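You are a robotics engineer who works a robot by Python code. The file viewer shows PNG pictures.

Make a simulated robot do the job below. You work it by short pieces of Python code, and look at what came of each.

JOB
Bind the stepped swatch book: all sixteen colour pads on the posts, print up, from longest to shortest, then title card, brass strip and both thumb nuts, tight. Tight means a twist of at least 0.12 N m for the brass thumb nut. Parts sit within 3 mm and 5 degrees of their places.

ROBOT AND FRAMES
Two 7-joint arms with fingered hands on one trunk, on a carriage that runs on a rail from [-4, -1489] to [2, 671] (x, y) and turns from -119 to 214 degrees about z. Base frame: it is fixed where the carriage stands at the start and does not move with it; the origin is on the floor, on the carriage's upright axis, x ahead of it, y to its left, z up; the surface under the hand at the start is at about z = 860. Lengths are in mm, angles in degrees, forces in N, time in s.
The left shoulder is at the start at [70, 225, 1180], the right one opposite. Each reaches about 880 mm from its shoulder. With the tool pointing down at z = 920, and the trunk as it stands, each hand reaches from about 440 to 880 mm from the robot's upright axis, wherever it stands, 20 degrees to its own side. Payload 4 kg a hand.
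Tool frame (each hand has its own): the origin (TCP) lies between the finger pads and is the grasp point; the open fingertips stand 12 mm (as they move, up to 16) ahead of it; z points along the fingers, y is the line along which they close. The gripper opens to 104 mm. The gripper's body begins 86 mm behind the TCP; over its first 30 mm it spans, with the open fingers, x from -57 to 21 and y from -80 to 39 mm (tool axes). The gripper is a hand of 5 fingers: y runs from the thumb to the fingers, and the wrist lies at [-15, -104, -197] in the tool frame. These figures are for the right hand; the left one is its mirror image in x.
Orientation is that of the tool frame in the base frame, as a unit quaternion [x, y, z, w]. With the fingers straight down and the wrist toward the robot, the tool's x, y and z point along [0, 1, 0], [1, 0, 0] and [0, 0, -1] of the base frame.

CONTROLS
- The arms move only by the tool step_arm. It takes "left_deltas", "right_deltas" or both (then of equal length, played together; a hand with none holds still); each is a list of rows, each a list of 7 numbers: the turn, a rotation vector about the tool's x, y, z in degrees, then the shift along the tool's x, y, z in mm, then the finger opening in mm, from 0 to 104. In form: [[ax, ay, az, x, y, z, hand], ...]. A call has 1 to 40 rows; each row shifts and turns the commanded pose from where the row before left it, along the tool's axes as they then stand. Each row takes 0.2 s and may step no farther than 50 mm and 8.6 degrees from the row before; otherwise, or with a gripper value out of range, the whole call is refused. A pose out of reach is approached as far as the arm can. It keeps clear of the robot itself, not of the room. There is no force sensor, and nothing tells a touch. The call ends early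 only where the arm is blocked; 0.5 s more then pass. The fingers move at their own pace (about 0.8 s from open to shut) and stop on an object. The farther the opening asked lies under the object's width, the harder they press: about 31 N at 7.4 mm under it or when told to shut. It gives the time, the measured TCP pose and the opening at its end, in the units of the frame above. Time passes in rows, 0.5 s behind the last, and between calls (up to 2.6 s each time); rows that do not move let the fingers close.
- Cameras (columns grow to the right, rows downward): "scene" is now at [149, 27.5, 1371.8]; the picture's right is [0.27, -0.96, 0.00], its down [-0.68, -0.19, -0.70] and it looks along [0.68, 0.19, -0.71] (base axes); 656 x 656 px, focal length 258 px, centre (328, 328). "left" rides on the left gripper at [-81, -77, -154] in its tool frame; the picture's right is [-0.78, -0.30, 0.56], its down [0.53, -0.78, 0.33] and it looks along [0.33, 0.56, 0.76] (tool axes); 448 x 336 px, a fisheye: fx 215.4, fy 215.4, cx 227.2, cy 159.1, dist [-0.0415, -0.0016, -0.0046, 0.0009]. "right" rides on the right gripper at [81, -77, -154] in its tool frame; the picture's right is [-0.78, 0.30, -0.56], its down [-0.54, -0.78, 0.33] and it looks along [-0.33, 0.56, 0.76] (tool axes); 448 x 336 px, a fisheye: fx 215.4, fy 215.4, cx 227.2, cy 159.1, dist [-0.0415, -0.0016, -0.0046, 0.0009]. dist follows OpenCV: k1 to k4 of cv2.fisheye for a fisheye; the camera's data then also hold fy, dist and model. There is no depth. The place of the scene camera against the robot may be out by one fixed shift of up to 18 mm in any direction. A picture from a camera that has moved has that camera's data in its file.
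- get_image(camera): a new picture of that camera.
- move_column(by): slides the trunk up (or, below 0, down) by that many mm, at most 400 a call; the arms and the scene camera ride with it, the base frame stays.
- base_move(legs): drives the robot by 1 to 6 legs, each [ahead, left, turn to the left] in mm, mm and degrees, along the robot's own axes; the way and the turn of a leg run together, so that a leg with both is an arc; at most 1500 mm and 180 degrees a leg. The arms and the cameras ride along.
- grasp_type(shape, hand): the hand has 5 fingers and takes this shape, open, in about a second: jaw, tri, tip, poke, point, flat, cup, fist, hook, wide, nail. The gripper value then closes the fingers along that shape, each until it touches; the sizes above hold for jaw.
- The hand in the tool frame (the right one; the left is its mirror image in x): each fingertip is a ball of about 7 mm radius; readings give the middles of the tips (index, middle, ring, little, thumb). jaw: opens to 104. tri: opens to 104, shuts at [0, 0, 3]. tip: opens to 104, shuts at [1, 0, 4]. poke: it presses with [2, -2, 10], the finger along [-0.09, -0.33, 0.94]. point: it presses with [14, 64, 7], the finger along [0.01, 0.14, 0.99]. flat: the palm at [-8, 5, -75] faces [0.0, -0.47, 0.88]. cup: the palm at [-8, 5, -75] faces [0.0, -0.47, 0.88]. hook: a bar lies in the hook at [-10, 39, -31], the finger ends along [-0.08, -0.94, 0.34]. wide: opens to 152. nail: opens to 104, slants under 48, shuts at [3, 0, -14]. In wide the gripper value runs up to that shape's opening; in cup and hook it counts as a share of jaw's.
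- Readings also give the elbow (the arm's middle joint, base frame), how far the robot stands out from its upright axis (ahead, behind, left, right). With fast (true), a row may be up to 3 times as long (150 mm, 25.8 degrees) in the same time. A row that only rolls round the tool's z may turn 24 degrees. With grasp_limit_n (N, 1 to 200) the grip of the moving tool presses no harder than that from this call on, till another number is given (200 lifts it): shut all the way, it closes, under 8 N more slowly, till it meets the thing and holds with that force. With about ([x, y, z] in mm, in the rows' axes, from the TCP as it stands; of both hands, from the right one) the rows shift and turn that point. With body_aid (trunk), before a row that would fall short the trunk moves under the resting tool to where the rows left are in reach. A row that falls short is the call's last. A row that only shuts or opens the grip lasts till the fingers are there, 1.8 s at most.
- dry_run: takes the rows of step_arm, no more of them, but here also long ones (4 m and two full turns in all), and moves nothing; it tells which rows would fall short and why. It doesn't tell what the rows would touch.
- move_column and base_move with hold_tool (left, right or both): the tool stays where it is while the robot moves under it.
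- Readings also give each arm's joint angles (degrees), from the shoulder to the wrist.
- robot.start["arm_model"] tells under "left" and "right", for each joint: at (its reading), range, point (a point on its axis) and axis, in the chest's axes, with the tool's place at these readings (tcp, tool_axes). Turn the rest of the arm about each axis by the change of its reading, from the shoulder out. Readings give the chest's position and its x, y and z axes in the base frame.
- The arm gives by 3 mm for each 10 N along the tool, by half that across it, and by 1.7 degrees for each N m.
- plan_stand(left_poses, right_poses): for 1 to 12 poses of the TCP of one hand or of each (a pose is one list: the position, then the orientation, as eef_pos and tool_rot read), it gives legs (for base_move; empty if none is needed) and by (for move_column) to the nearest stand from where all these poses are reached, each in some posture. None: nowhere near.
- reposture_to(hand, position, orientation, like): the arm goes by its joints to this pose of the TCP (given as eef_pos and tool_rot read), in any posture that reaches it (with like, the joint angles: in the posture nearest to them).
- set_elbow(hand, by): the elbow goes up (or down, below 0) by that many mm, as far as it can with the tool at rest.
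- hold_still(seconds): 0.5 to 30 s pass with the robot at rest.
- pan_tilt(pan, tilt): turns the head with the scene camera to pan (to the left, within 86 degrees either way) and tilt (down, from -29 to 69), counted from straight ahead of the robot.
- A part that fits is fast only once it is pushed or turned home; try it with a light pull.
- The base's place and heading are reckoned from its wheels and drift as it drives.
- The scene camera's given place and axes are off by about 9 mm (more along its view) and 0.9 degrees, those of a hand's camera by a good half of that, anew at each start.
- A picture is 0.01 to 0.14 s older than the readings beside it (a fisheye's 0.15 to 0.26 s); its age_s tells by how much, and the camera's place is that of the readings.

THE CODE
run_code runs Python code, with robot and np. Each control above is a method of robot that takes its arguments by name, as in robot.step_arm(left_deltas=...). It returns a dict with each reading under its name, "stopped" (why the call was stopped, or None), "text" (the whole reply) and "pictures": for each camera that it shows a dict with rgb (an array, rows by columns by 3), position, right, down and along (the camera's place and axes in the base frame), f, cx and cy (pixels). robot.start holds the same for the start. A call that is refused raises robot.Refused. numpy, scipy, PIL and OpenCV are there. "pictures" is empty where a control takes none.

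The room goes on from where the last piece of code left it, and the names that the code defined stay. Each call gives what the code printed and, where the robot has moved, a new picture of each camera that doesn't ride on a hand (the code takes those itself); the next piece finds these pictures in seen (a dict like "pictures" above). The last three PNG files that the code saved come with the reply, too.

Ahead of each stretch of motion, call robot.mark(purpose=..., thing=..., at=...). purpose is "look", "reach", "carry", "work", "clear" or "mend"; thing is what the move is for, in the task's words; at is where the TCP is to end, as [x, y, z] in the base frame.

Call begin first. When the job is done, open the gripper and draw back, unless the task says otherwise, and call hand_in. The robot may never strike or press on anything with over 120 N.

Request:
begin()

```text
The code runs in /workdir/runs/start0.
clock: 0.0
left_eef_pos: [538.0, 367.9, 1119.9]
left_tool_rot: [0.707, 0.707, 0.0, 0.0]
left_width: 103.5
left_shape: jaw
left_fingertips: [[-6.4, 58.2, 3.6], [11.8, 59.2, 4.1], [27.1, 59.4, 0.4], [42.8, 57.2, -18.9], [0.1, -58.9, 2.5]]
left_joint angles: [55.2, 53.2, -14.4, 108.5, 58.3, -106.8, 24.4]
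left_elbow: [252.9, 495.4, 1078.1]
right_eef_pos: [615.0, -152.1, 1157.8]
right_tool_rot: [0.708, 0.707, 0.0, 0.001]
right_width: 103.8
right_shape: jaw
right_fingertips: [[5.6, 57.5, 3.0], [-11.0, 59.5, 3.5], [-28.1, 58.5, 0.9], [-43.1, 56.9, -19.4], [-0.3, -59.1, 2.4]]
right_joint angles: [95.2, 35.8, -66.6, 94.6, 64.9, -95.1, 52.4]
right_elbow: [357.0, -407.9, 1212.5]
trunk travel left (down, up): [-675.0, 265.0]
robot x, y, heading: [3.5, -1.3, -0.1]
stands out: [690.0, 228.0, 891.0, 1710.0]
chest position: [0.4, -0.5, 1179.5]
chest axes: [[1.0, 0.0, 0.0], [0.0, 1.0, 0.0], [0.0, 0.0, 1.0]]
head pan, tilt: [15.5, 45.3]
at 0 s; pictures: scene
```

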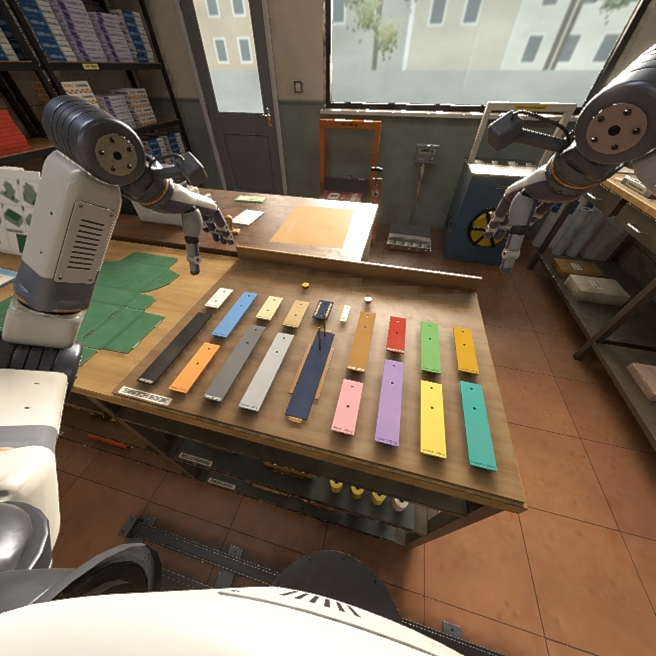

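```python
import numpy as np, cv2, json
from PIL import Image
s=robot.start
print(s.keys())
for k,v in s.items():
    if k not in('pictures','text'): print(k, v)
p=s['pictures']['scene']
print({k:v for k,v in p.items() if k!='rgb'})
im=Image.fromarray(p['rgb']).crop((110,250,530,500)).resize((1680,1000),Image.LANCZOS); im.save('a.png')
print([m for m in dir(robot) if not m.startswith('_')])
```

```text
dict_keys(['stopped', 'text', 'clock', 'left_eef_pos', 'left_tool_rot', 'left_width', 'left_shape', 'left_fingertips', 'left_joint angles', 'left_elbow', 'right_eef_pos', 'right_tool_rot', 'right_width', 'right_shape', 'right_fingertips', 'right_joint angles', 'right_elbow', 'trunk travel left (down, up)', 'robot x, y, heading', 'stands out', 'chest position', 'chest axes', 'head pan, tilt', 'pictures', 'arm_model'])
stopped None
clock 0.0
left_eef_pos [538.0, 367.9, 1119.9]
left_tool_rot [0.707, 0.707, 0.0, 0.0]
left_width 103.5
left_shape jaw
left_fingertips [[-6.4, 58.2, 3.6], [11.8, 59.2, 4.1], [27.1, 59.4, 0.4], [42.8, 57.2, -18.9], [0.1, -58.9, 2.5]]
left_joint angles [55.2, 53.2, -14.4, 108.5, 58.3, -106.8, 24.4]
left_elbow [252.9, 495.4, 1078.1]
right_eef_pos [615.0, -152.1, 1157.8]
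right_tool_rot [0.708, 0.707, 0.0, 0.001]
right_width 103.8
right_shape jaw
right_fingertips [[5.6, 57.5, 3.0], [-11.0, 59.5, 3.5], [-28.1, 58.5, 0.9], [-43.1, 56.9, -19.4], [-0.3, -59.1, 2.4]]
right_joint angles [95.2, 35.8, -66.6, 94.6, 64.9, -95.1, 52.4]
right_elbow [357.0, -407.9, 1212.5]
trunk travel left (down, up) [-675.0, 265.0]
robot x, y, heading [3.5, -1.3, -0.1]
stands out [690.0, 228.0, 891.0, 1710.0]
chest position [0.4, -0.5, 1179.5]
chest axes [[1.0, 0.0, 0.0], [0.0, 1.0, 0.0], [0.0, 0.0, 1.0]]
head pan, tilt [15.5, 45.3]
arm_model {'left': {'at': [55.25, 53.19, -14.36, 108.54, 58.3, -106.84, 24.42], 'range': [[-66.0, 170.0], [-23.0, 147.0], [-147.0, 147.0], [2.0, 144.0], [-164.0, 164.0], [-115.0, 115.0], [-172.0, 172.0]], 'point': [[70.0, 155.0, 0.0], [70.0, 225.0, 0.0], [120.2, 306.7, -34.8], [251.7, 494.2, -102.5], [319.0, 468.0, -27.2], [432.5, 381.9, 137.3], [465.6, 381.9, 93.4]], 'axis': [[0.0, -1.0, 0.0], [0.57, 0.0, 0.8216], [-0.4923, -0.8006, 0.3415], [0.4958, -0.5805, -0.6459], [-0.5216, 0.3955, -0.7559], [-0.3301, -0.9106, -0.2487], [-0.6019, 0.0001, 0.7986]], 'slides': [False, False, False, False, False, False, False], 'tcp': [536.9, 366.9, -59.9], 'tool_axes': [[-0.0001, 1.0, -0.0001], [1.0, 0.0001, 0.0001], [0.0001, -0.0001, -1.0]]}, 'right': {'at': [95.15, 35.78, -66.57, 94.58, 64.9, -95.12, 52.42], 'range': [[-66.0, 170.0], [-23.0, 147.0], [-147.0, 147.0], [2.0, 144.0], [-164.0, 164.0], [-115.0, 115.0], [-172.0, 172.0]], 'point': [[70.0, -155.0, 0.0], [70.0, -225.0, 0.0], [152.4, -284.6, 7.4], [354.7, -408.9, 33.7], [415.9, -338.6, 80.6], [509.9, -166.9, 175.6], [543.0, -167.0, 131.7]], 'axis': [[0.0, -1.0, 0.0], [0.0898, 0.0, -0.996], [0.808, -0.5846, 0.0729], [-0.3139, -0.3225, 0.893], [0.4324, 0.7888, 0.4369], [0.6323, -0.6107, 0.4767],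 [0.6017, -0.0005, -0.7987]], 'slides': [False, False, False, False, False, False, False], 'tcp': [614.4, -152.0, -21.6], 'tool_axes': [[0.0011, 1.0, 0.0003], [1.0, -0.0011, -0.0002], [-0.0002, 0.0003, -1.0]]}}
{'position': array([ 149. ,   27.5, 1371.8]), 'right': array([ 0.2677, -0.9635,  0.    ]), 'down': array([-0.6846, -0.1902, -0.7036]), 'along': array([ 0.6779,  0.1884, -0.7106]), 'f': 258.0, 'cx': 328.0, 'cy': 328.0, 'age_s': 0.016}
['Refused', 'start']
at 0 s; pictures: a.png
```

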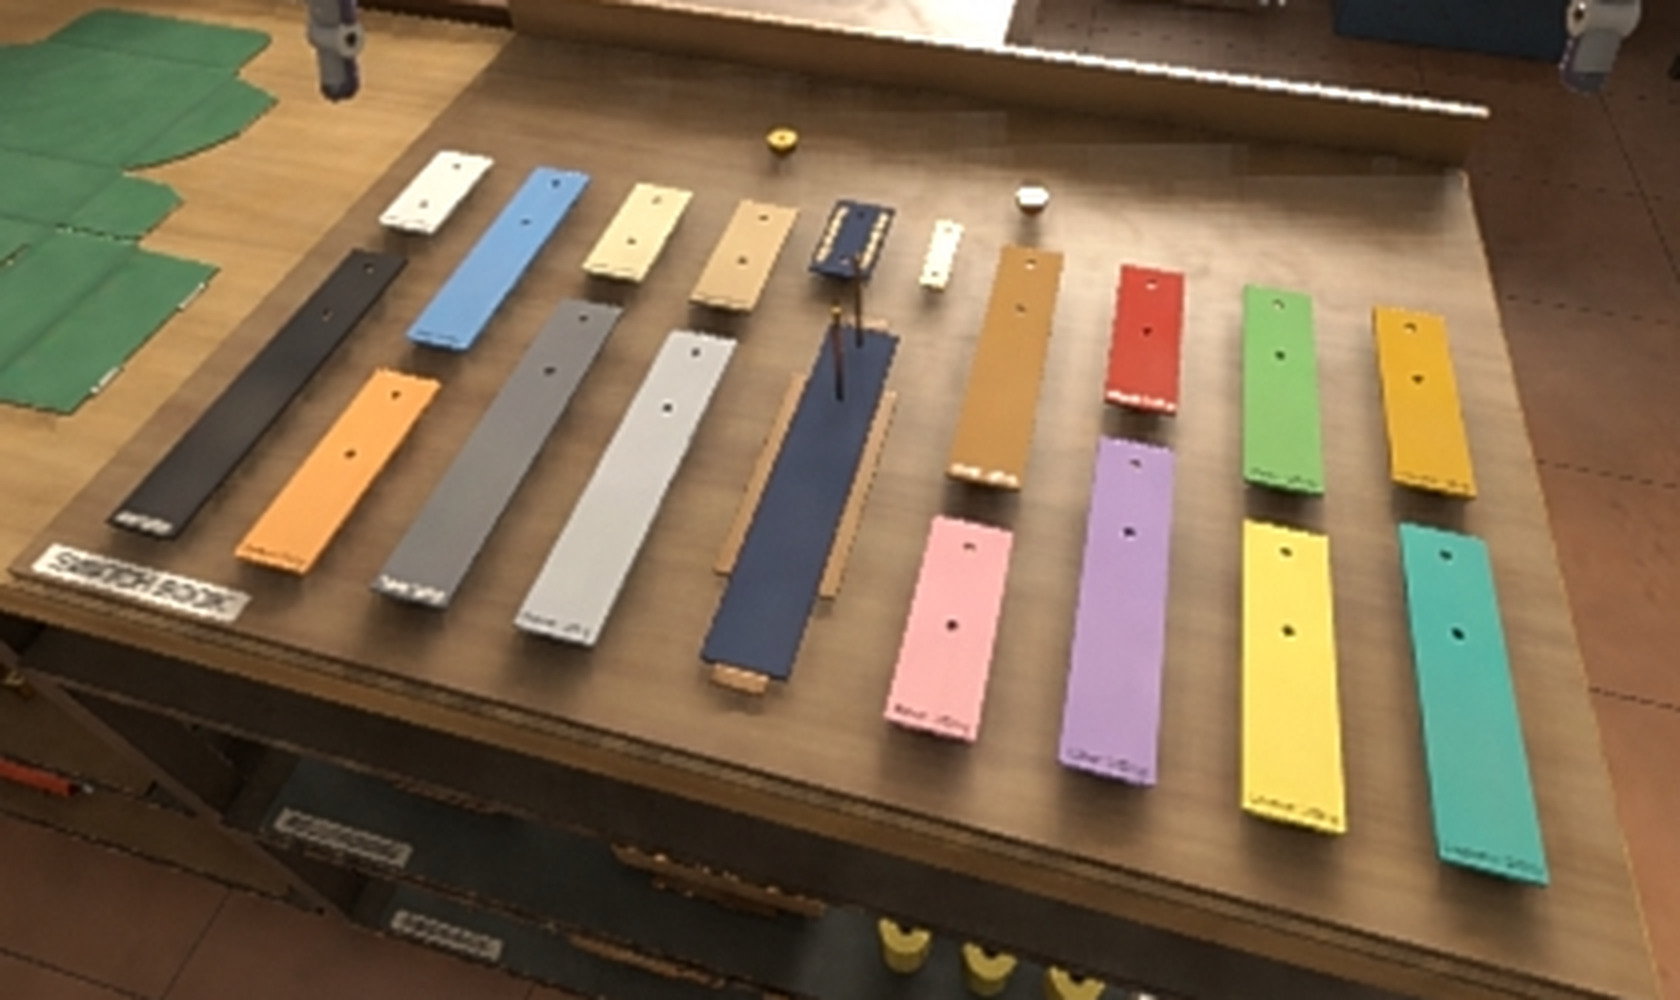

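```python
R={}
for c in ['left','right']:
    r=robot.get_image(camera=c); R[c]=r
    p=r['pictures'][c]
    print({k:v for k,v in p.items() if k!='rgb'})
    Image.fromarray(p['rgb']).resize((1344,1008),Image.LANCZOS).save(c+'.png')
print(r['text'])
```

```text
{'position': array([ 460.5,  286.3, 1273.9]), 'right': array([-0.2966, -0.7762, -0.5564]), 'down': array([-0.7768,  0.535 , -0.3323]), 'along': array([ 0.5557,  0.3336, -0.7616]), 'f': 215.4, 'cx': 227.2, 'cy': 159.1, 'fy': 215.4, 'dist': array([-0.0415, -0.0016, -0.0046,  0.0009]), 'model': 'fisheye', 'age_s': 0.236}
{'position': array([ 536.4,  -70.5, 1313.4]), 'right': array([ 0.2967, -0.776 ,  0.5566]), 'down': array([-0.7772, -0.5349, -0.3314]), 'along': array([ 0.5549, -0.3343, -0.7618]), 'f': 215.4, 'cx': 227.2, 'cy': 159.1, 'fy': 215.4, 'dist': array([-0.0415, -0.0016, -0.0046,  0.0009]), 'model': 'fisheye', 'age_s': 0.231}
taken
at 0 s; pictures: left.png, right.png
```

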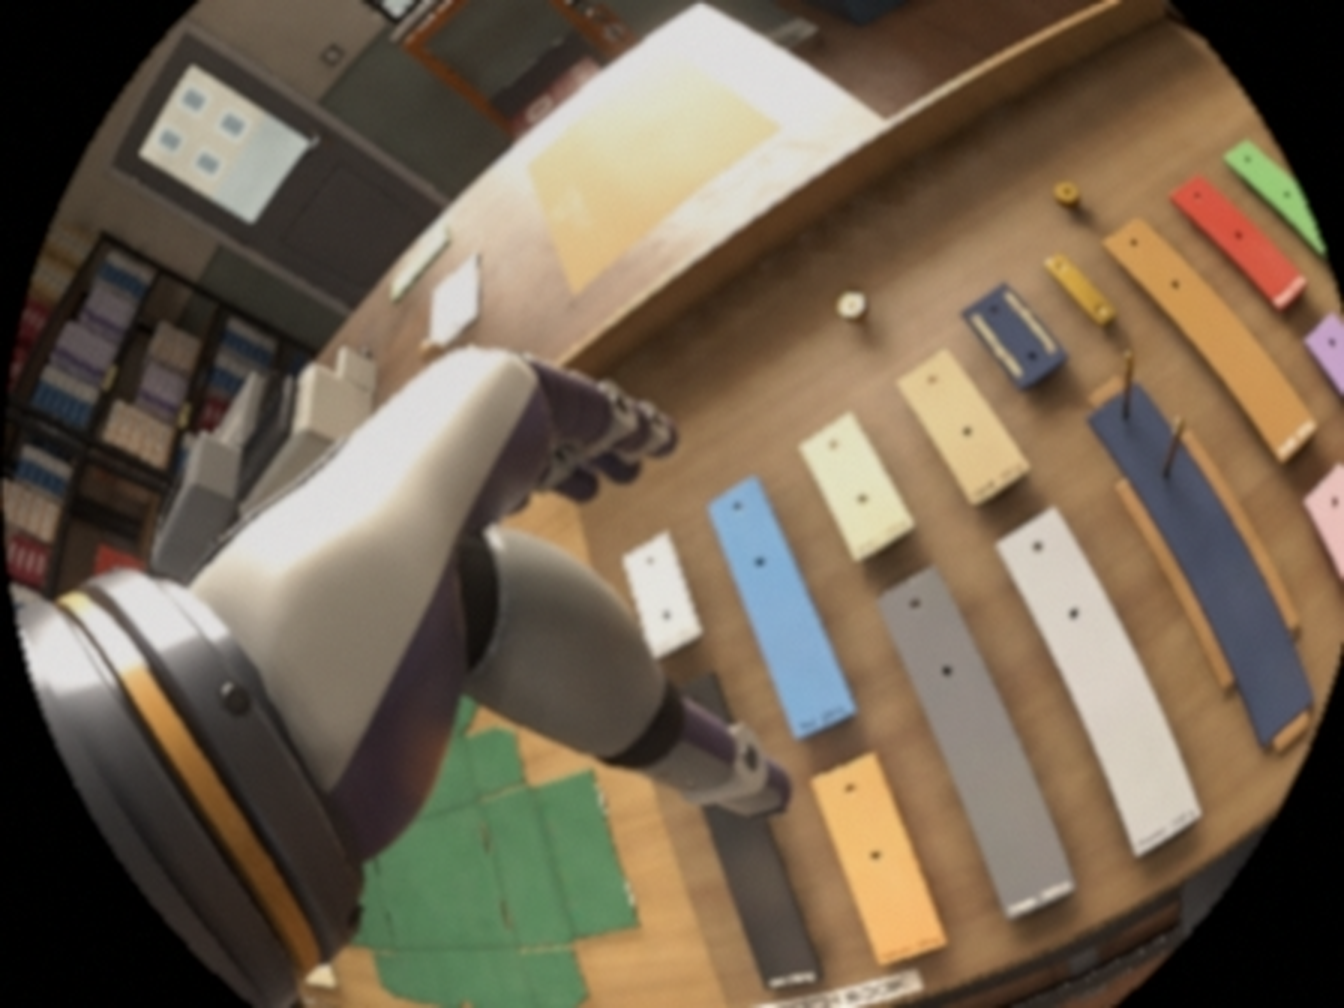

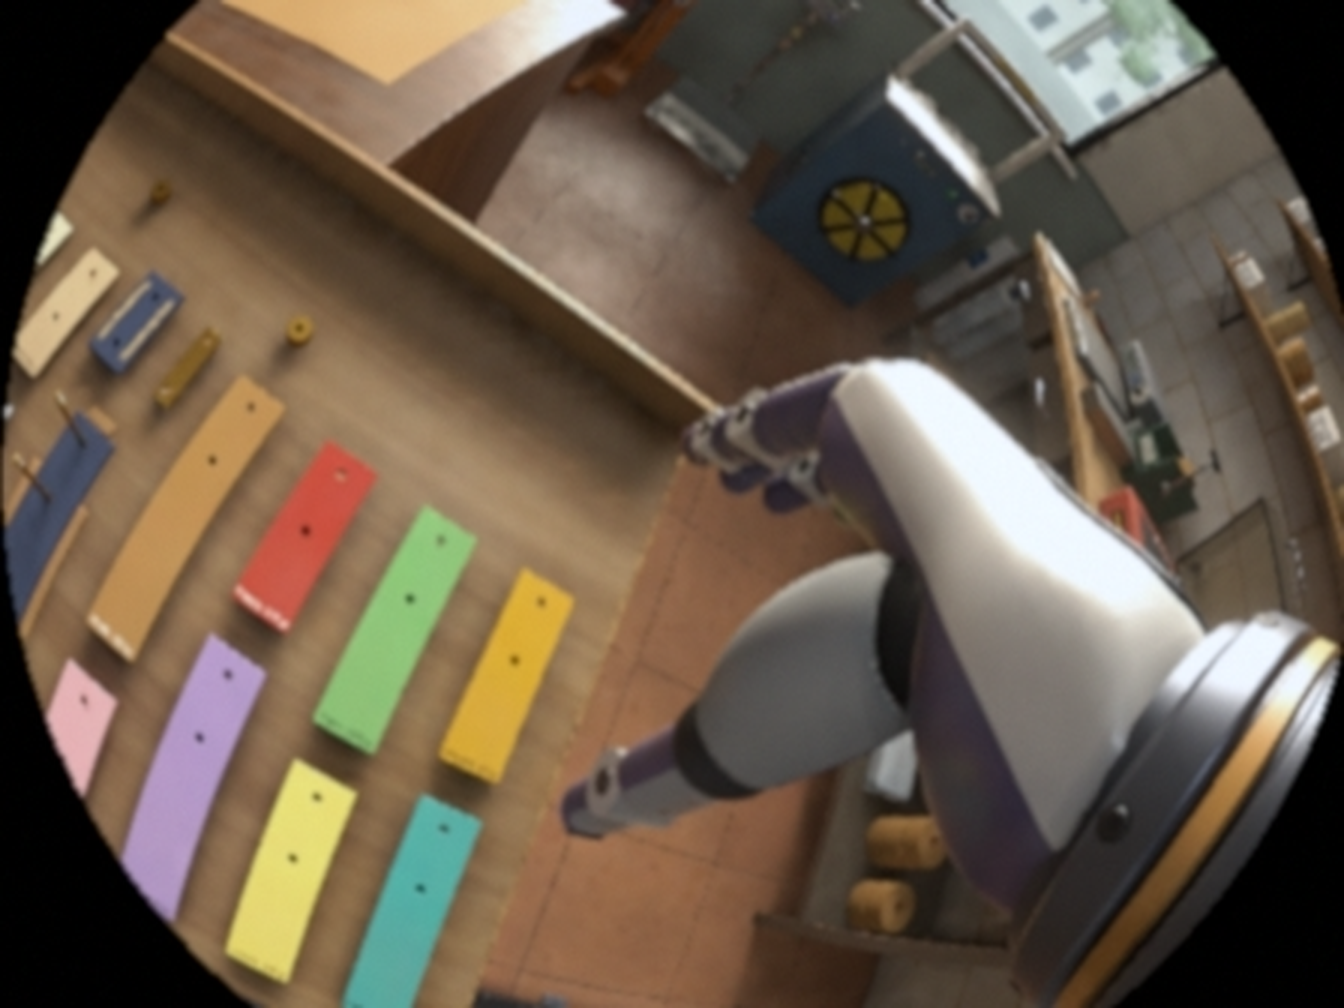

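```python
from scipy.spatial.transform import Rotation as Rot
from scipy.optimize import least_squares
import pickle
P0={'scene':s['pictures']['scene'],'left':R['left']['pictures']['left'],'right':R['right']['pictures']['right']}
def camR(p):
    M=np.array([p['right'],p['down'],p['along']],float)
    U,_,Vt=np.linalg.svd(M); return U@Vt
def proj_c(p,Xc):
    Xc=np.asarray(Xc,float)
    if p.get('model')=='fisheye':
        r=np.hypot(Xc[...,0],Xc[...,1]); th=np.arctan2(r,Xc[...,2]); k=p['dist']
        td=th*(1+k[0]*th**2+k[1]*th**4+k[2]*th**6+k[3]*th**8)
        sc=td/np.maximum(r,1e-9)
        return np.stack([p['cx']+p['f']*Xc[...,0]*sc,p['cy']+p['fy']*Xc[...,1]*sc],-1)
    return np.stack([p['cx']+p['f']*Xc[...,0]/Xc[...,2],p['cy']+p['f']*Xc[...,1]/Xc[...,2]],-1)
def proj(p,X):
    return proj_c(p,(np.asarray(X,float)-p['position'])@camR(p).T)
def ray_c(p,uv):
    uv=np.asarray(uv,float)
    x=(uv[...,0]-p['cx'])/p['f']; y=(uv[...,1]-p['cy'])/p['f']
    if p.get('model')=='fisheye':
        td=np.hypot(x,y); th=td.copy(); k=p['dist']
        for i in range(20):
            th=td/(1+k[0]*th**2+k[1]*th**4+k[2]*th**6+k[3]*th**8)
        sc=np.sin(th)/np.maximum(td,1e-9)
        return np.stack([x*sc,y*sc,np.cos(th)],-1)
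    d=np.stack([x,y,np.ones_like(x)],-1); return d/np.linalg.norm(d,axis=-1,keepdims=True)
def ray(p,uv): return ray_c(p,uv)@camR(p)
def onz(p,uv,z):
    d=ray(p,uv); t=(z-p['position'][2])/d[...,2]; return p['position']+d*t[...,None]
def crop(p,box,sc,name=None,gamma=1):
    x0,y0,x1,y1=box
    a=cv2.resize(p['rgb'][y0:y1,x0:x1],None,fx=sc,fy=sc,interpolation=cv2.INTER_CUBIC)
    if gamma!=1: a=(255*(a/255.)**gamma).astype(np.uint8)
    if name: Image.fromarray(a).save(name)
    return a
def topdown(p,z,xr,yr,res):
    xs=np.arange(xr[1],xr[0],-res); ys=np.arange(yr[1],yr[0],-res)
    X,Y=np.meshgrid(xs,ys,indexing='ij')
    uv=proj(p,np.stack([X,Y,np.full_like(X,z)],-1)).astype(np.float32)
    return cv2.remap(p['rgb'],uv[...,0],uv[...,1],cv2.INTER_CUBIC)
crop(P0['scene'],(275,270,385,430),8,'a.png',0.8)
crop(P0['left'],(270,45,448,260),6,'b.png',0.8)
crop(P0['right'],(0,50,130,230),7,'c.png',0.8);
```

```text
at 0 s; pictures: a.png, b.png, c.png
```

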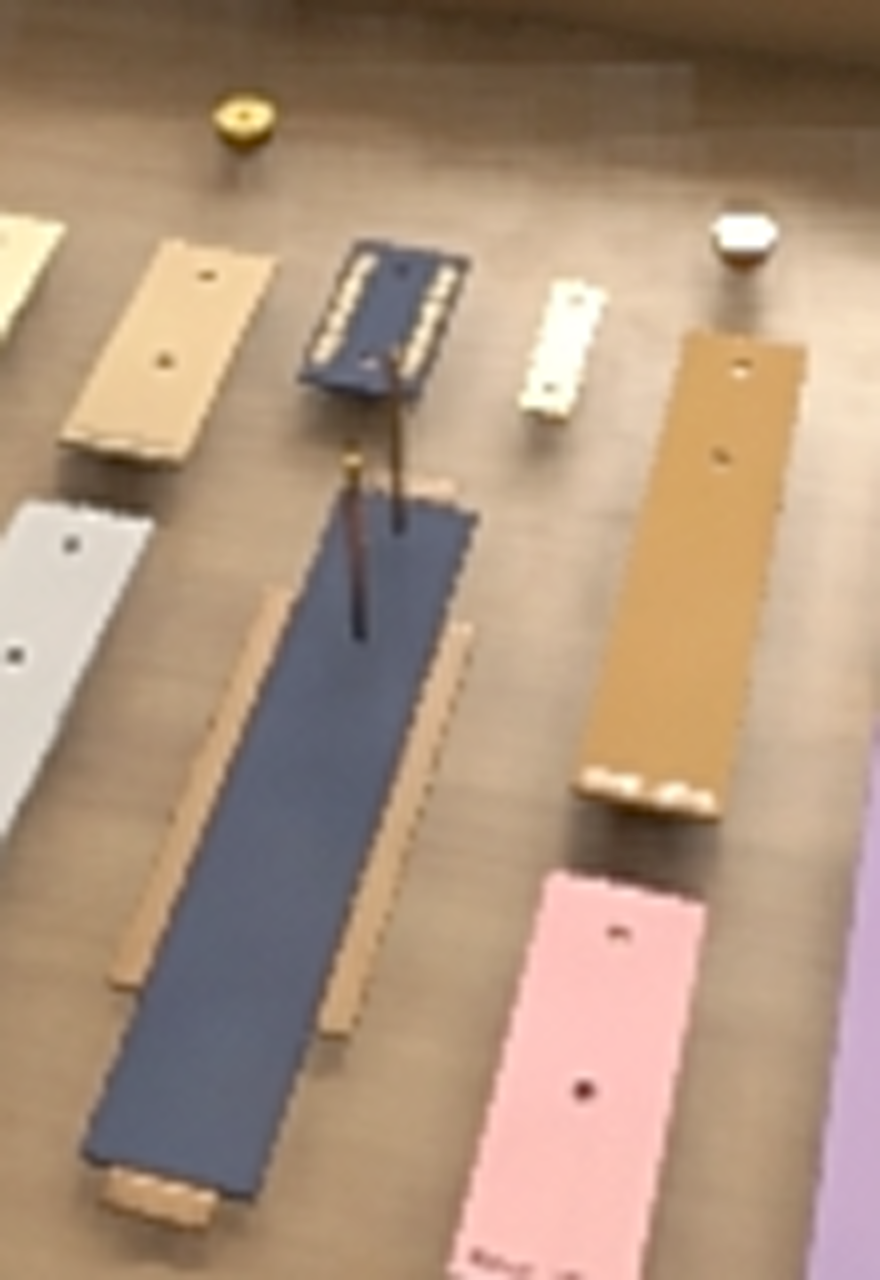

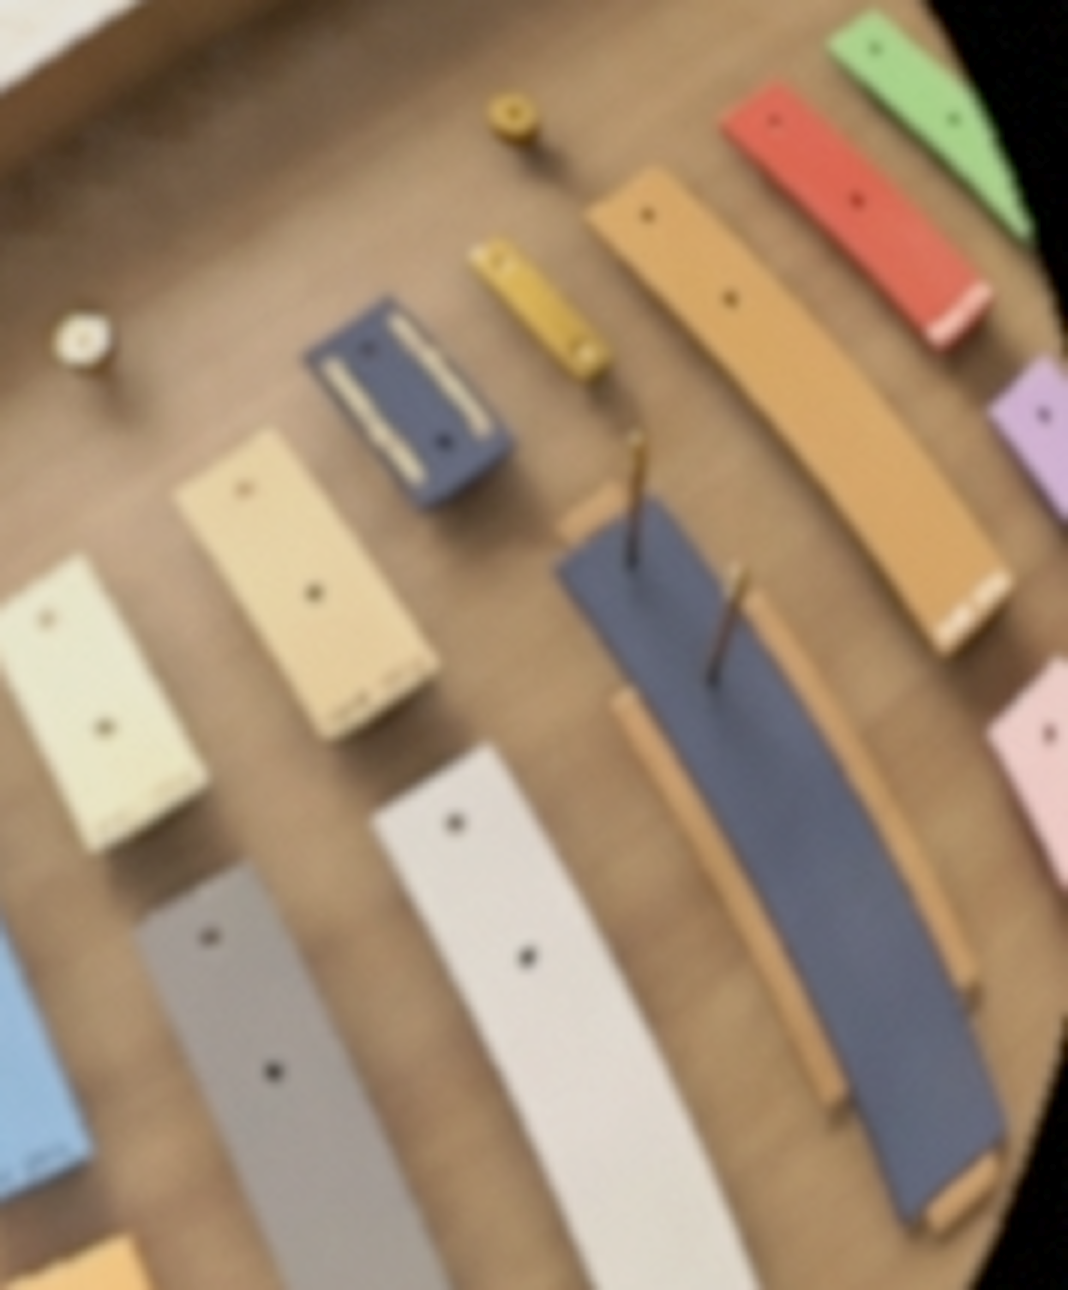

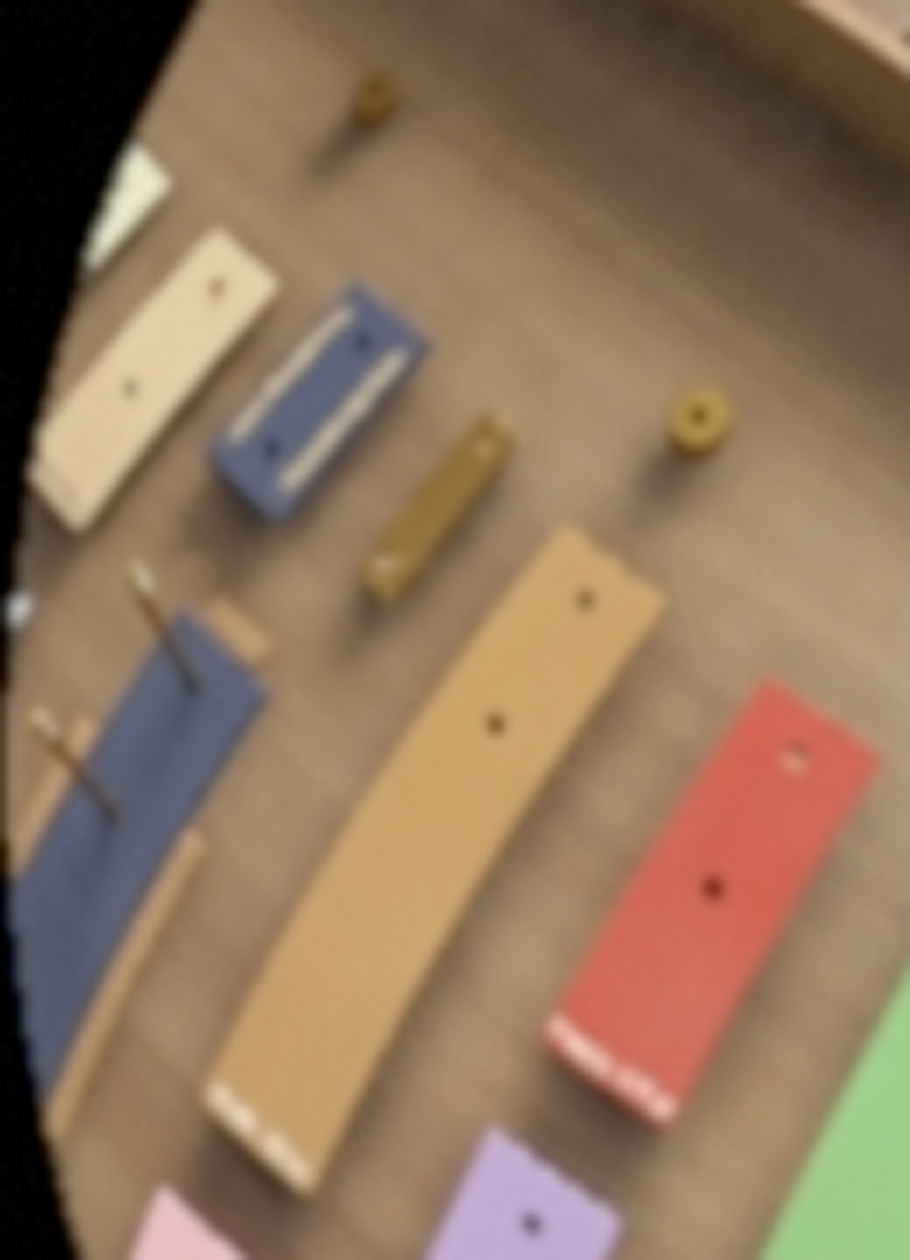

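```python
Hs={'white':[(457,166),(424,204)],'blue':[(556,183),(526,222)],'cream':[(657,201),(631,241)],'sand':[(764,218),(742,261)],
'tan':[(1031,263),(1020,308)],'red':[(1151,284),(1147,331)],'green':[(1279,303),(1279,355)],'gold':[(1410,326),(1417,379)],
'black':[(369,268),(326,314)],'orange':[(395,395),(349,454)],'grey':[(583,318),(549,371)],'lgrey':[(696,352),(667,408)],
'pink':[(969,546),(951,625)],'purple':[(1135,463),(1129,532)],'yellow':[(1286,552),(1288,631)],'teal':[(1445,554),(1458,633)],'title':[(861,214),None]}
Hl={'white':[(650,561),(666,615)],'blue':[(737,506),(760,562)],'cream':[(833,444),(862,498)],'sand':[(932,379),(967,431)],'title':[(995,309),(1032,356)],
'tan':[(1134,242),(1175,284)],'red':[(1197,195),(1238,235)],'green':[(1248,159),(1287,194)],'orange':[(850,788),(875,855)],'grey':[(914,603),(947,671)],'lgrey':[(1037,546),(1074,613)],'purple':[(1332,342),None],'pink':[(1334,502),None]}
Hr={'sand':[(93,273),(56,316)],'title':[(156,296),(117,342)],'tan':[(251,407),(212,460)],'red':[(340,474),(305,530)],'green':[(441,541),(409,598)],'gold':[(541,602),(514,660)],
'purple':[(228,675),(199,737)],'yellow':[(317,797),(293,858)],'teal':[(444,828),(420,888)],'pink':[(84,701),None]}
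def blob(rgb,uv,r=2.6):
    uv=np.array(uv,float)
    im=rgb.astype(float)
    for it in range(5):
        x0,y0=int(round(uv[0])),int(round(uv[1])); n=int(r+2)
        ys,xs=np.mgrid[y0-n:y0+n+1,x0-n:x0+n+1]
        xs=np.clip(xs,0,im.shape[1]-1); ys=np.clip(ys,0,im.shape[0]-1)
        d=np.hypot(xs-uv[0],ys-uv[1]); pa=im[ys,xs]
        bg=np.median(pa[(d>r)&(d<r+1.5)],0)
        w=np.linalg.norm(pa-bg,axis=-1); w=np.clip(w-0.2*w[d<r].max(),0,None)*np.clip(r+0.5-d,0,1)
        uv=np.array([(w*xs).sum(),(w*ys).sum()])/w.sum()
    return uv
obs=[]
for cam,H,f in [('scene',Hs,lambda u:np.array(u)/4+[110,250]-0.5),('left',Hl,lambda u:np.array(u)/3-0.5),('right',Hr,lambda u:np.array(u)/3-0.5)]:
    for n,hs in H.items():
        for i,u in enumerate(hs):
            if u is None: continue
            u0=f(u); u1=blob(P0[cam]['rgb'],u0,2.2)
            if np.linalg.norm(u1-u0)>1: print(cam,n,i,u0,u1); u1=u0
            obs.append((cam,n,i,u1))
def adj(p,d):
    q=dict(p); Rc=camR(p); Rn=Rot.from_rotvec(np.radians(d[3:6])).as_matrix()@Rc
    q['position']=p['position']+d[:3]@Rc; q['right'],q['down'],q['along']=Rn; return q
names=list(Hs.keys())
def unpack(x):
    C={c:adj(P0[c],x[6*i:6*i+6]) for i,c in enumerate(['scene','left','right'])}
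    return C,x[18],x[19],x[20:].reshape(-1,3)
def res(x):
    C,z,sp,pp=unpack(x); r=[]
    for cam,n,i,u in obs:
        a=pp[names.index(n)]
        X=np.array([a[0]-i*sp*np.cos(a[2]),a[1]-i*sp*np.sin(a[2]),z])
        r+=list((proj(C[cam],X)-u)/0.3)
    r+=list(x[0:3]/11)+list(x[3:6]/0.6)+list(x[6:9]/3)+list(x[9:12]/0.35)+list(x[12:15]/3)+list(x[15:18]/0.35)
    return np.array(r)
pp=[]
for n in names:
    u=[o[3] for o in obs if o[0]=='scene' and o[1]==n][0]; X=onz(P0['scene'],u,875); pp.append([X[0],X[1],0])
x0=np.r_[np.zeros(18),875,55,np.ravel(pp)]
so=least_squares(res,x0,loss='soft_l1'); C0,z,sp,pp=unpack(so.x)
np.set_printoptions(precision=2,suppress=True,linewidth=150)
print(so.x[:18].reshape(3,6),z,sp,np.sqrt(np.mean(so.fun**2)))
for n,a in zip(names,pp): print(n,a[:2],np.degrees(a[2]).round(1))
Image.fromarray(topdown(C0['scene'],z,(330,830),(-250,650),0.6)).save('a.png')
```

```text
[[-7.96 -4.65 -2.58 -0.   -1.03 -1.09]
 [-0.36  0.13 -2.8  -0.04 -0.21  0.53]
 [-0.71 -0.14  3.49 -0.05 -0.48  0.17]] 892.557814710639 47.130255205728616 0.5004426061277191
white [690.67 501.82] -0.6
blue [690.26 419.11] -0.6
cream [689.86 336.62] -0.0
sand [689.65 253.46] -0.2
tan [688.63  58.52] -0.4
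red [687.78 -24.32] -0.3
green [ 687.7  -107.39] -0.2
gold [ 687.13 -190.58] -1.0
black [572.17 501.62] -0.5
orange [475.51 420.03] -0.2
grey [562.86 336.76] -0.3
lgrey [552.63 253.86] -0.3
pink [454.09  59.11] -0.5
purple [531.9 -24. ] -0.3
yellow [ 492.28 -106.52] -0.2
teal [ 511.32 -189.64] -0.3
title [708.89 185.48] 0.2
at 0 s; pictures: a.png
```

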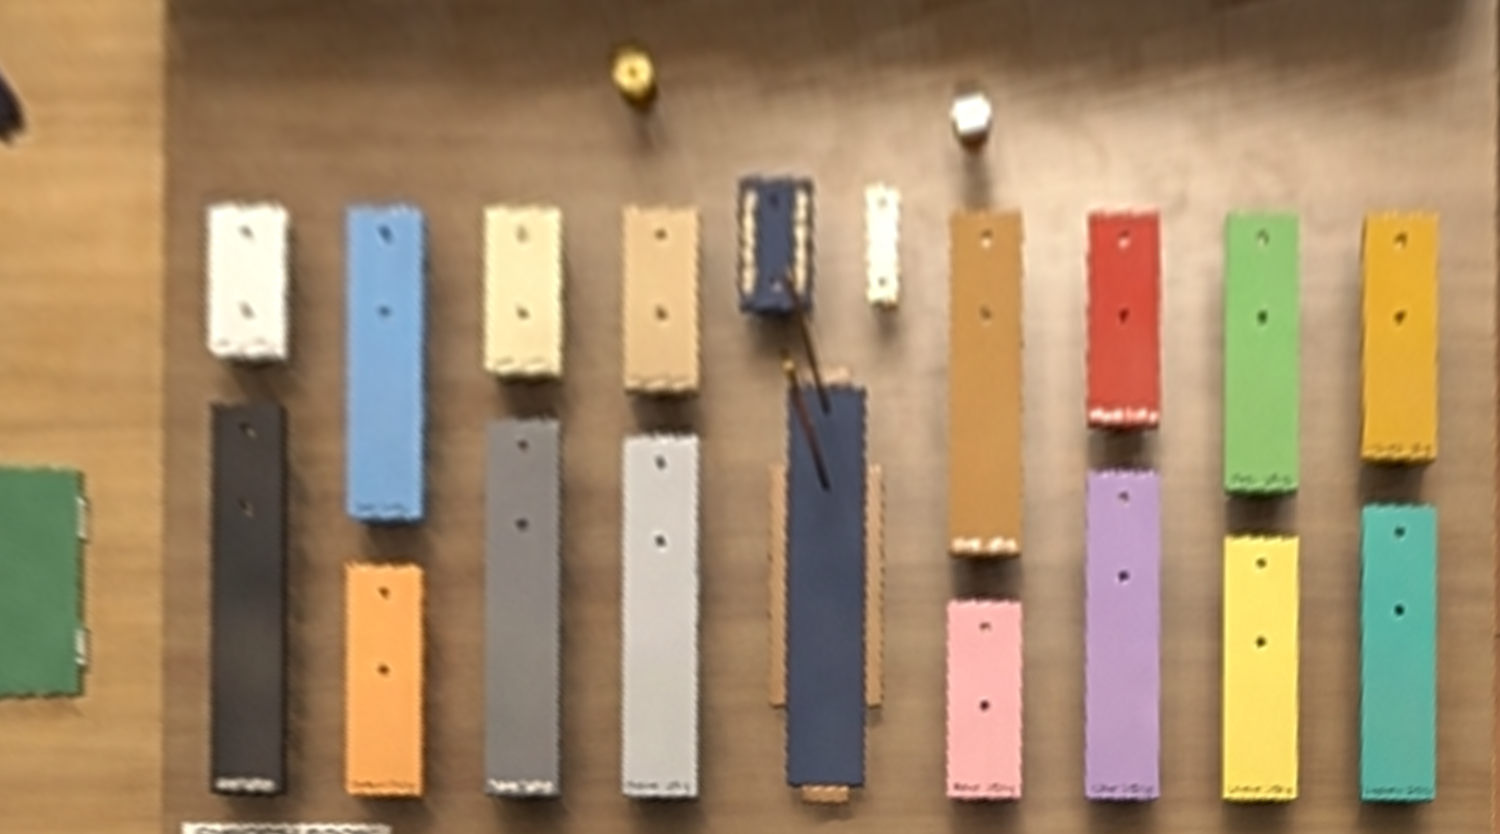

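```python
def tri(ob):
    A=np.zeros((3,3)); b=np.zeros(3)
    for p,u in ob:
        d=ray(p,u); M=np.eye(3)-np.outer(d,d); A+=M; b+=M@p['position']
    X=np.linalg.solve(A,b); return X,[np.round(proj(p,X)-u,1) for p,u in ob]
fa=lambda u:np.array(u)/8+[275,270]-0.5
fb=lambda u:np.array(u)/6+[270,45]-0.5
fc=lambda u:np.array(u)/7+[0,50]-0.5
pts={'farbase':[(398,528),(632,565),(194,688)],'fartip':[(394,345),(637,432),(136,568)],'nearbase':[(360,635),(713,680),(113,815)],'neartip':[(351,452),(739,568),(38,713)],
'nutL':[(244,116),(84,341),(372,95)],'nutR':[(744,232),(514,113),(699,415)],'stripfar':[(575,300),(499,261),(485,445)],'stripnear':[(549,386),(584,352),(386,565)],
'coverFR':[(478,513),(658,495),(268,690)],'coverFL':[(340,489),(555,570),(185,610)]}
for n,(a,b,c) in pts.items():
    print(n,*tri([(C0['scene'],fa(a)),(C0['left'],fb(b)),(C0['right'],fc(c))]))
qL=[1,0,0,0]; qR=[0,1,0,0]
print(robot.plan_stand(left_poses=[[470,501,895]+qL,[660,501,895]+qL,[660,253,895]+qL,[470,157,880]+qL,[580,157,980]+qL,[420,420,895]+qL],
  right_poses=[[440,-190,895]+qR,[630,-190,895]+qR,[600,58,895]+qR,[470,157,880]+qR,[580,157,980]+qR,[410,59,895]+qR]))
```

```text
farbase [590.25 156.49 886.34] [array([-0.1,  0.1]), array([-0. , -0.2]), array([-0. ,  0.1])]
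fartip [592.74 156.17 963.28] [array([0.5, 0.3]), array([0.1, 0.3]), array([-0.2, -0.7])]
nearbase [543.09 156.58 887.5 ] [array([-0.2, -0.1]), array([ 0., -0.]), array([0.1, 0.2])]
neartip [545.64 156.9  963.45] [array([0.3, 0.3]), array([-0., -0.]), array([-0.2, -0.4])]
nutL [781.82 268.99 895.45] [array([-0. ,  0.2]), array([ 0.2, -0. ]), array([ 0.1, -0.4])]
nutR [758.56  67.39 895.31] [array([0.1, 0. ]), array([-0.2, -0.1]), array([-0.1,  0.2])]
stripfar [708.67 121.23 892.17] [array([0.1, 0.1]), array([ 0. , -0.1]), array([-0.1, -0.2])]
stripnear [658.61 121.25 894.04] [array([-0.2,  0.5]), array([ 0.2, -0.4]), array([ 0. , -0.5])]
coverFR [605.21 132.87 884.79] [array([ 0.1, -0.1]), array([-0.4, -0.2]), array([-0.1,  0.5])]
coverFL [606.01 179.59 882.87] [array([0.3, 0.1]), array([-0.3, -0.1]), array([-0.3,  0.1])]
{'stopped': None, 'text': 'legs: None\nby: None', 'legs': None, 'by': None, 'pictures': {}}
at 0 s; pictures: scene
```

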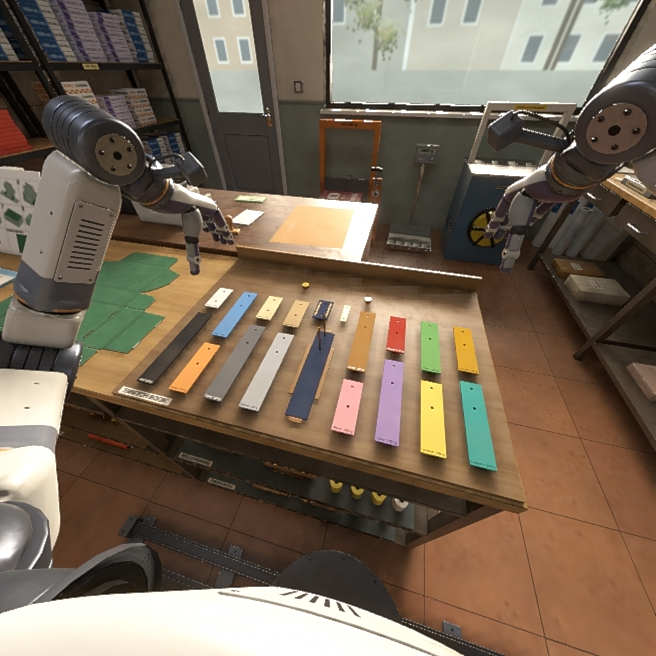

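```python
AM=s['arm_model']
def fk(h,q,chest=None):
    m=AM[h]; Rm=np.eye(3); t=np.zeros(3); pts=[]
    for i in range(7):
        a=np.array(m['axis'][i]); a=a/np.linalg.norm(a); p=np.array(m['point'][i])
        pts.append(Rm@p+t)
        Ri=Rot.from_rotvec(a*np.radians(q[i]-m['at'][i])).as_matrix()
        t=Rm@(p-Ri@p)+t; Rm=Rm@Ri
    return Rm@np.array(m['tcp'])+t, Rm@np.array(m['tool_axes']).T, np.array(pts)
def ik(h,pos,Rt,chest=(0,0,1180),head=0,q0=None,n=4):
    m=AM[h]; rg=np.array(m['range']); Rz=Rot.from_euler('z',-head,degrees=True).as_matrix()
    pc=Rz@(np.array(pos)-chest); Rc=Rz@Rt; mid=rg.mean(1); half=(rg[:,1]-rg[:,0])/2
    def f(q):
        p,Rm,_=fk(h,q); return np.r_[p-pc,Rot.from_matrix(Rm@Rc.T).as_rotvec()*300,1.0*((q-mid)/half)**4]
    best=None; rs=np.random.RandomState(0)
    for k in range(n):
        q=np.array(m['at'] if q0 is None else q0) if k==0 else mid+half*rs.uniform(-.7,.7,7)
        o=least_squares(f,np.clip(q,rg[:,0]+.1,rg[:,1]-.1),bounds=(rg[:,0],rg[:,1]),max_nfev=60)
        if best is None or o.cost<best.cost: best=o
        if np.linalg.norm(best.fun[:6])<0.5: break
    q=best.x; return np.linalg.norm(best.fun[:6]),q,np.min(np.minimum(q-rg[:,0],rg[:,1]-q))
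RL=Rot.from_quat(qL).as_matrix(); RR=Rot.from_quat(qR).as_matrix()
for h,Rt,ps in [('left',RL,[[470,501,895],[660,501,895],[660,253,895],[470,157,880],[470,157,980],[580,157,980],[420,420,895]]),('right',RR,[[440,-190,895],[630,-190,895],[600,58,895],[470,157,880],[580,157,980],[410,59,895]])]:
    for p in ps:
        e,q,mg=ik(h,p,Rt); r=robot.plan_stand(**{h+'_poses':[p+(qL if h=='left' else qR)]})
        print(h,p,round(e,1),q.round(0),round(mg),r['legs'],r['by'])
```

```text
left [470, 501, 895] 0.0 [ 51.  72. -51.  68. 116. -92. -98.] 23 [[0.2, 72.1, 0.0]] 0.0
left [660, 501, 895] 47.3 [  80.   35.  -59.    7.   96.  -97. -118.] 5 [[0.9, 297.1, 0.0], [0.0, 0.0, -30.0]] 0.0
left [660, 253, 895] 0.0 [ 74.  33. -68.  45. 108. -83. -83.] 32 [[0.2, 72.1, 0.0], [0.0, 0.0, -30.0]] 0.0
left [470, 157, 880] 0.0 [ 50.  51. -55. 106.  93. -71. -46.] 38 [] 0.0
left [470, 157, 980] 0.0 [ 65.  53. -58. 109. 103. -76. -39.] 35 [] 0.0
left [580, 157, 980] 0.0 [ 75.  41. -67.  81. 106. -78. -53.] 37 [] 0.0
left [420, 420, 895] 0.0 [ 21.  77. -25.  94. 115. -83. -84.] 32 [] 0.0
right [440, -190, 895] 0.0 [ 55.  61. -63. 112. 100. -66. -48.] 32 [] 0.0
right [630, -190, 895] 0.0 [ 71.  35. -69.  62. 106. -77. -70.] 38 [[0.0, 0.0, 15.0]] -100.0
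right [600, 58, 895] 0.0 [ 71.  12. -73.  64.  93. -66. -46.] 35 [[0.0, 0.0, 15.0]] 0.0
right [470, 157, 880] 0.0 [ 69.   8. -81.  86.  79. -59. -17.] 31 [] 0.0
right [580, 157, 980] 0.0 [ 83.   0. -78.  59.  98. -66. -36.] 23 [[0.0, 0.0, 15.0]] 0.0
right [410, 59, 895] 0.0 [ 66.  26. -78. 111.  76. -61. -10.] 33 [] 0.0
at 0 s; pictures: scene
```

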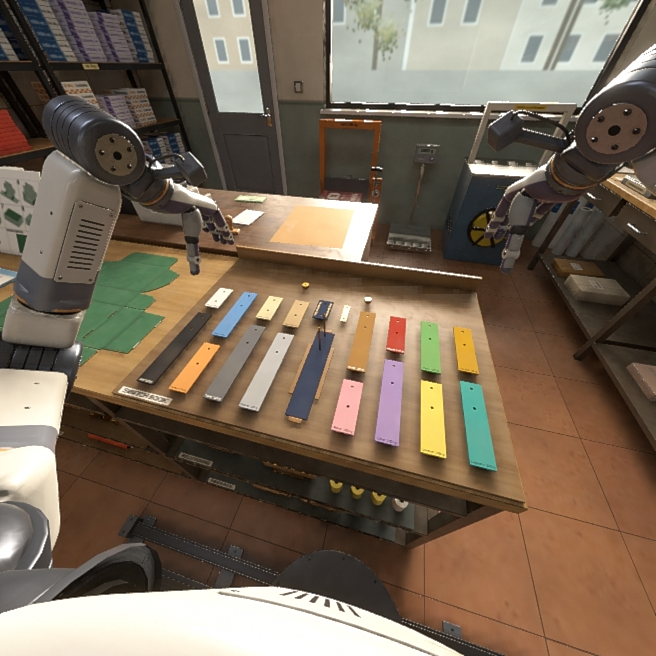

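```python
for cz in [1180,1120,1060]:
  print('chest',cz)
  for h,Rt,ps in [('left',RL,[[470,501,895],[655,501,895],[655,501,1000],[610,419,895],[660,253,895],[680,186,895],[470,157,880],[470,157,1000],[580,157,1000],[420,420,895]]),('right',RR,[[440,-190,895],[630,-190,895],[680,121,895],[410,59,895],[410,59,1000]])]:
    for p in ps:
        e,q,mg=ik(h,p,Rt,chest=(0,157,cz),n=2); _,_,pts=fk(h,q)
        print(h,p,round(e,1),q.round(0),round(mg),(pts[3]+[0,157,cz]).round(0))
```

```text
chest 1180
left [470, 501, 895] 0.0 [ 45.  69. -47.  94. 110. -79. -74.] 36 [ 177.  693. 1093.]
left [655, 501, 895] 0.0 [ 76.  35. -69.  31. 110. -90. -96.] 25 [ 354.  560. 1117.]
left [655, 501, 1000] 0.0 [ 88.  37. -78.  36. 117. -95. -89.] 20 [ 352.  573. 1173.]
left [610, 419, 895] 0.0 [ 68.  43. -65.  65. 107. -81. -75.] 34 [ 314.  602. 1091.]
left [660, 253, 895] 0.0 [ 72.  21. -67.  52. 101. -76. -67.] 39 [ 381.  486. 1089.]
left [680, 186, 895] 0.0 [ 75.   9. -67.  38.  99. -75. -69.] 32 [ 399.  414. 1099.]
left [470, 157, 880] 0.0 [ 55.  29. -63. 103.  79. -70. -28.] 41 [ 326.  532. 1012.]
left [470, 157, 1000] 0.0 [ 74.  31. -67. 105.  93. -72. -20.] 39 [ 361.  543. 1106.]
left [580, 157, 1000] 0.0 [ 81.  23. -73.  78. 102. -72. -39.] 43 [ 387.  498. 1136.]
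left [420, 420, 895] 0.0 [ 34.  68. -39. 112. 103. -74. -58.] 32 [ 162.  692. 1072.]
right [440, -190, 895] 0.0 [ 47.  76. -54. 100. 115. -74. -75.] 41 [ 151. -393. 1120.]
right [630, -190, 895] 0.0 [ 73.  42. -70.  45. 112. -87. -90.] 28 [ 325. -283. 1111.]
right [680, 121, 895] 0.0 [ 75.  10. -69.  38. 101. -74. -69.] 33 [ 399. -107. 1102.]
right [410, 59, 895] 0.0 [ 60.  52. -70. 120.  89. -62. -30.] 24 [ 267. -324. 1072.]
right [410, 59, 1000] 0.0 [ 76.  53. -71. 122. 102. -67. -24.] 22 [ 286. -327. 1135.]
chest 1120
left [470, 501, 895] 0.0 [ 55.  71. -51.  96. 115. -83. -70.] 32 [ 180.  699. 1059.]
left [655, 501, 895] 0.0 [ 83.  37. -75.  35. 115. -93. -91.] 22 [ 351.  572. 1088.]
left [655, 501, 1000] 0.0 [  95.   36.  -82.   32.  120. -100.  -87.] 15 [ 356.  565. 1148.]
left [610, 419, 895] 0.0 [ 76.  45. -69.  67. 111. -83. -71.] 32 [ 317.  609. 1064.]
left [660, 253, 895] 0.0 [ 78.  22. -69.  54. 104. -79. -63.] 36 [ 386.  494. 1061.]
left [680, 186, 895] 0.0 [ 80.  10. -69.  41. 102. -78. -64.] 33 [ 404.  424. 1071.]
left [470, 157, 880] 0.0 [ 66.  31. -67. 105.  86. -70. -23.] 39 [ 348.  542. 1004.]
left [470, 157, 1000] 0.0 [ 85.  32. -70. 104. 101. -73. -19.] 40 [ 369.  544. 1099.]
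left [580, 157, 1000] 0.0 [ 88.  23. -73.  76. 106. -76. -37.] 39 [ 391.  495. 1114.]
left [420, 420, 895] 0.0 [ 45.  70. -41. 114. 109. -78. -54.] 30 [ 170.  697. 1040.]
right [440, -190, 895] 0.0 [ 56.  77. -56. 102. 118. -79. -71.] 36 [ 151. -396. 1080.]
right [630, -190, 895] 0.0 [ 81.  44. -75.  48. 116. -90. -86.] 25 [ 325. -291. 1084.]
right [680, 121, 895] 0.0 [ 80.  11. -69.  42. 102. -78. -64.] 34 [ 404. -115. 1070.]
right [410, 59, 895] 0.0 [ 69.  53. -71. 122.  96. -65. -26.] 22 [ 279. -327. 1049.]
right [410, 59, 1000] 0.0 [ 84.  52. -68. 120. 109. -72. -21.] 24 [ 295. -323. 1102.]
chest 1060
left [470, 501, 895] 0.0 [ 69.  72. -59.  96. 119. -87. -66.] 28 [ 186.  701. 1027.]
left [655, 501, 895] 0.0 [ 90.  37. -79.  35. 118. -96. -88.] 19 [ 353.  572. 1062.]
left [655, 501, 1000] 0.0 [ 102.   31.  -84.   23.  121. -106.  -88.] 9 [ 365.  540. 1123.]
left [610, 419, 895] 0.0 [ 85.  46. -75.  67. 117. -86. -69.] 29 [ 321.  612. 1044.]
left [660, 253, 895] 0.0 [ 84.  22. -69.  54. 107. -83. -60.] 32 [ 391.  494. 1034.]
left [680, 186, 895] 0.0 [ 86.  10. -69.  41. 104. -82. -61.] 33 [ 408.  424. 1042.]
left [470, 157, 880] 0.0 [ 74.  31. -67. 105.  93. -72. -20.] 39 [361. 543. 986.]
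left [470, 157, 1000] 0.0 [ 94.  31. -72. 100. 109. -74. -18.] 41 [ 370.  540. 1089.]
left [580, 157, 1000] 0.0 [ 95.  21. -73.  73. 111. -79. -36.] 36 [ 392.  487. 1092.]
left [420, 420, 895] 0.0 [ 58.  71. -46. 114. 115. -82. -50.] 30 [ 180.  700. 1007.]
right [440, -190, 895] 0.0 [ 75.  78. -67. 102. 123. -84. -67.] 31 [ 155. -397. 1045.]
right [630, -190, 895] 0.0 [ 89.  45. -79.  48. 120. -93. -84.] 22 [ 326. -292. 1058.]
right [680, 121, 895] 0.0 [ 86.  11. -71.  41. 106. -81. -62.] 34 [ 407. -116. 1045.]
right [410, 59, 895] 0.0 [ 79.  53. -70. 122. 104. -68. -24.] 22 [ 288. -327. 1023.]
right [410, 59, 1000] 0.0 [ 86.  48. -59. 117. 112. -81. -18.] 27 [ 311. -308. 1053.]
at 0 s; pictures: none, as the robot has not moved
```

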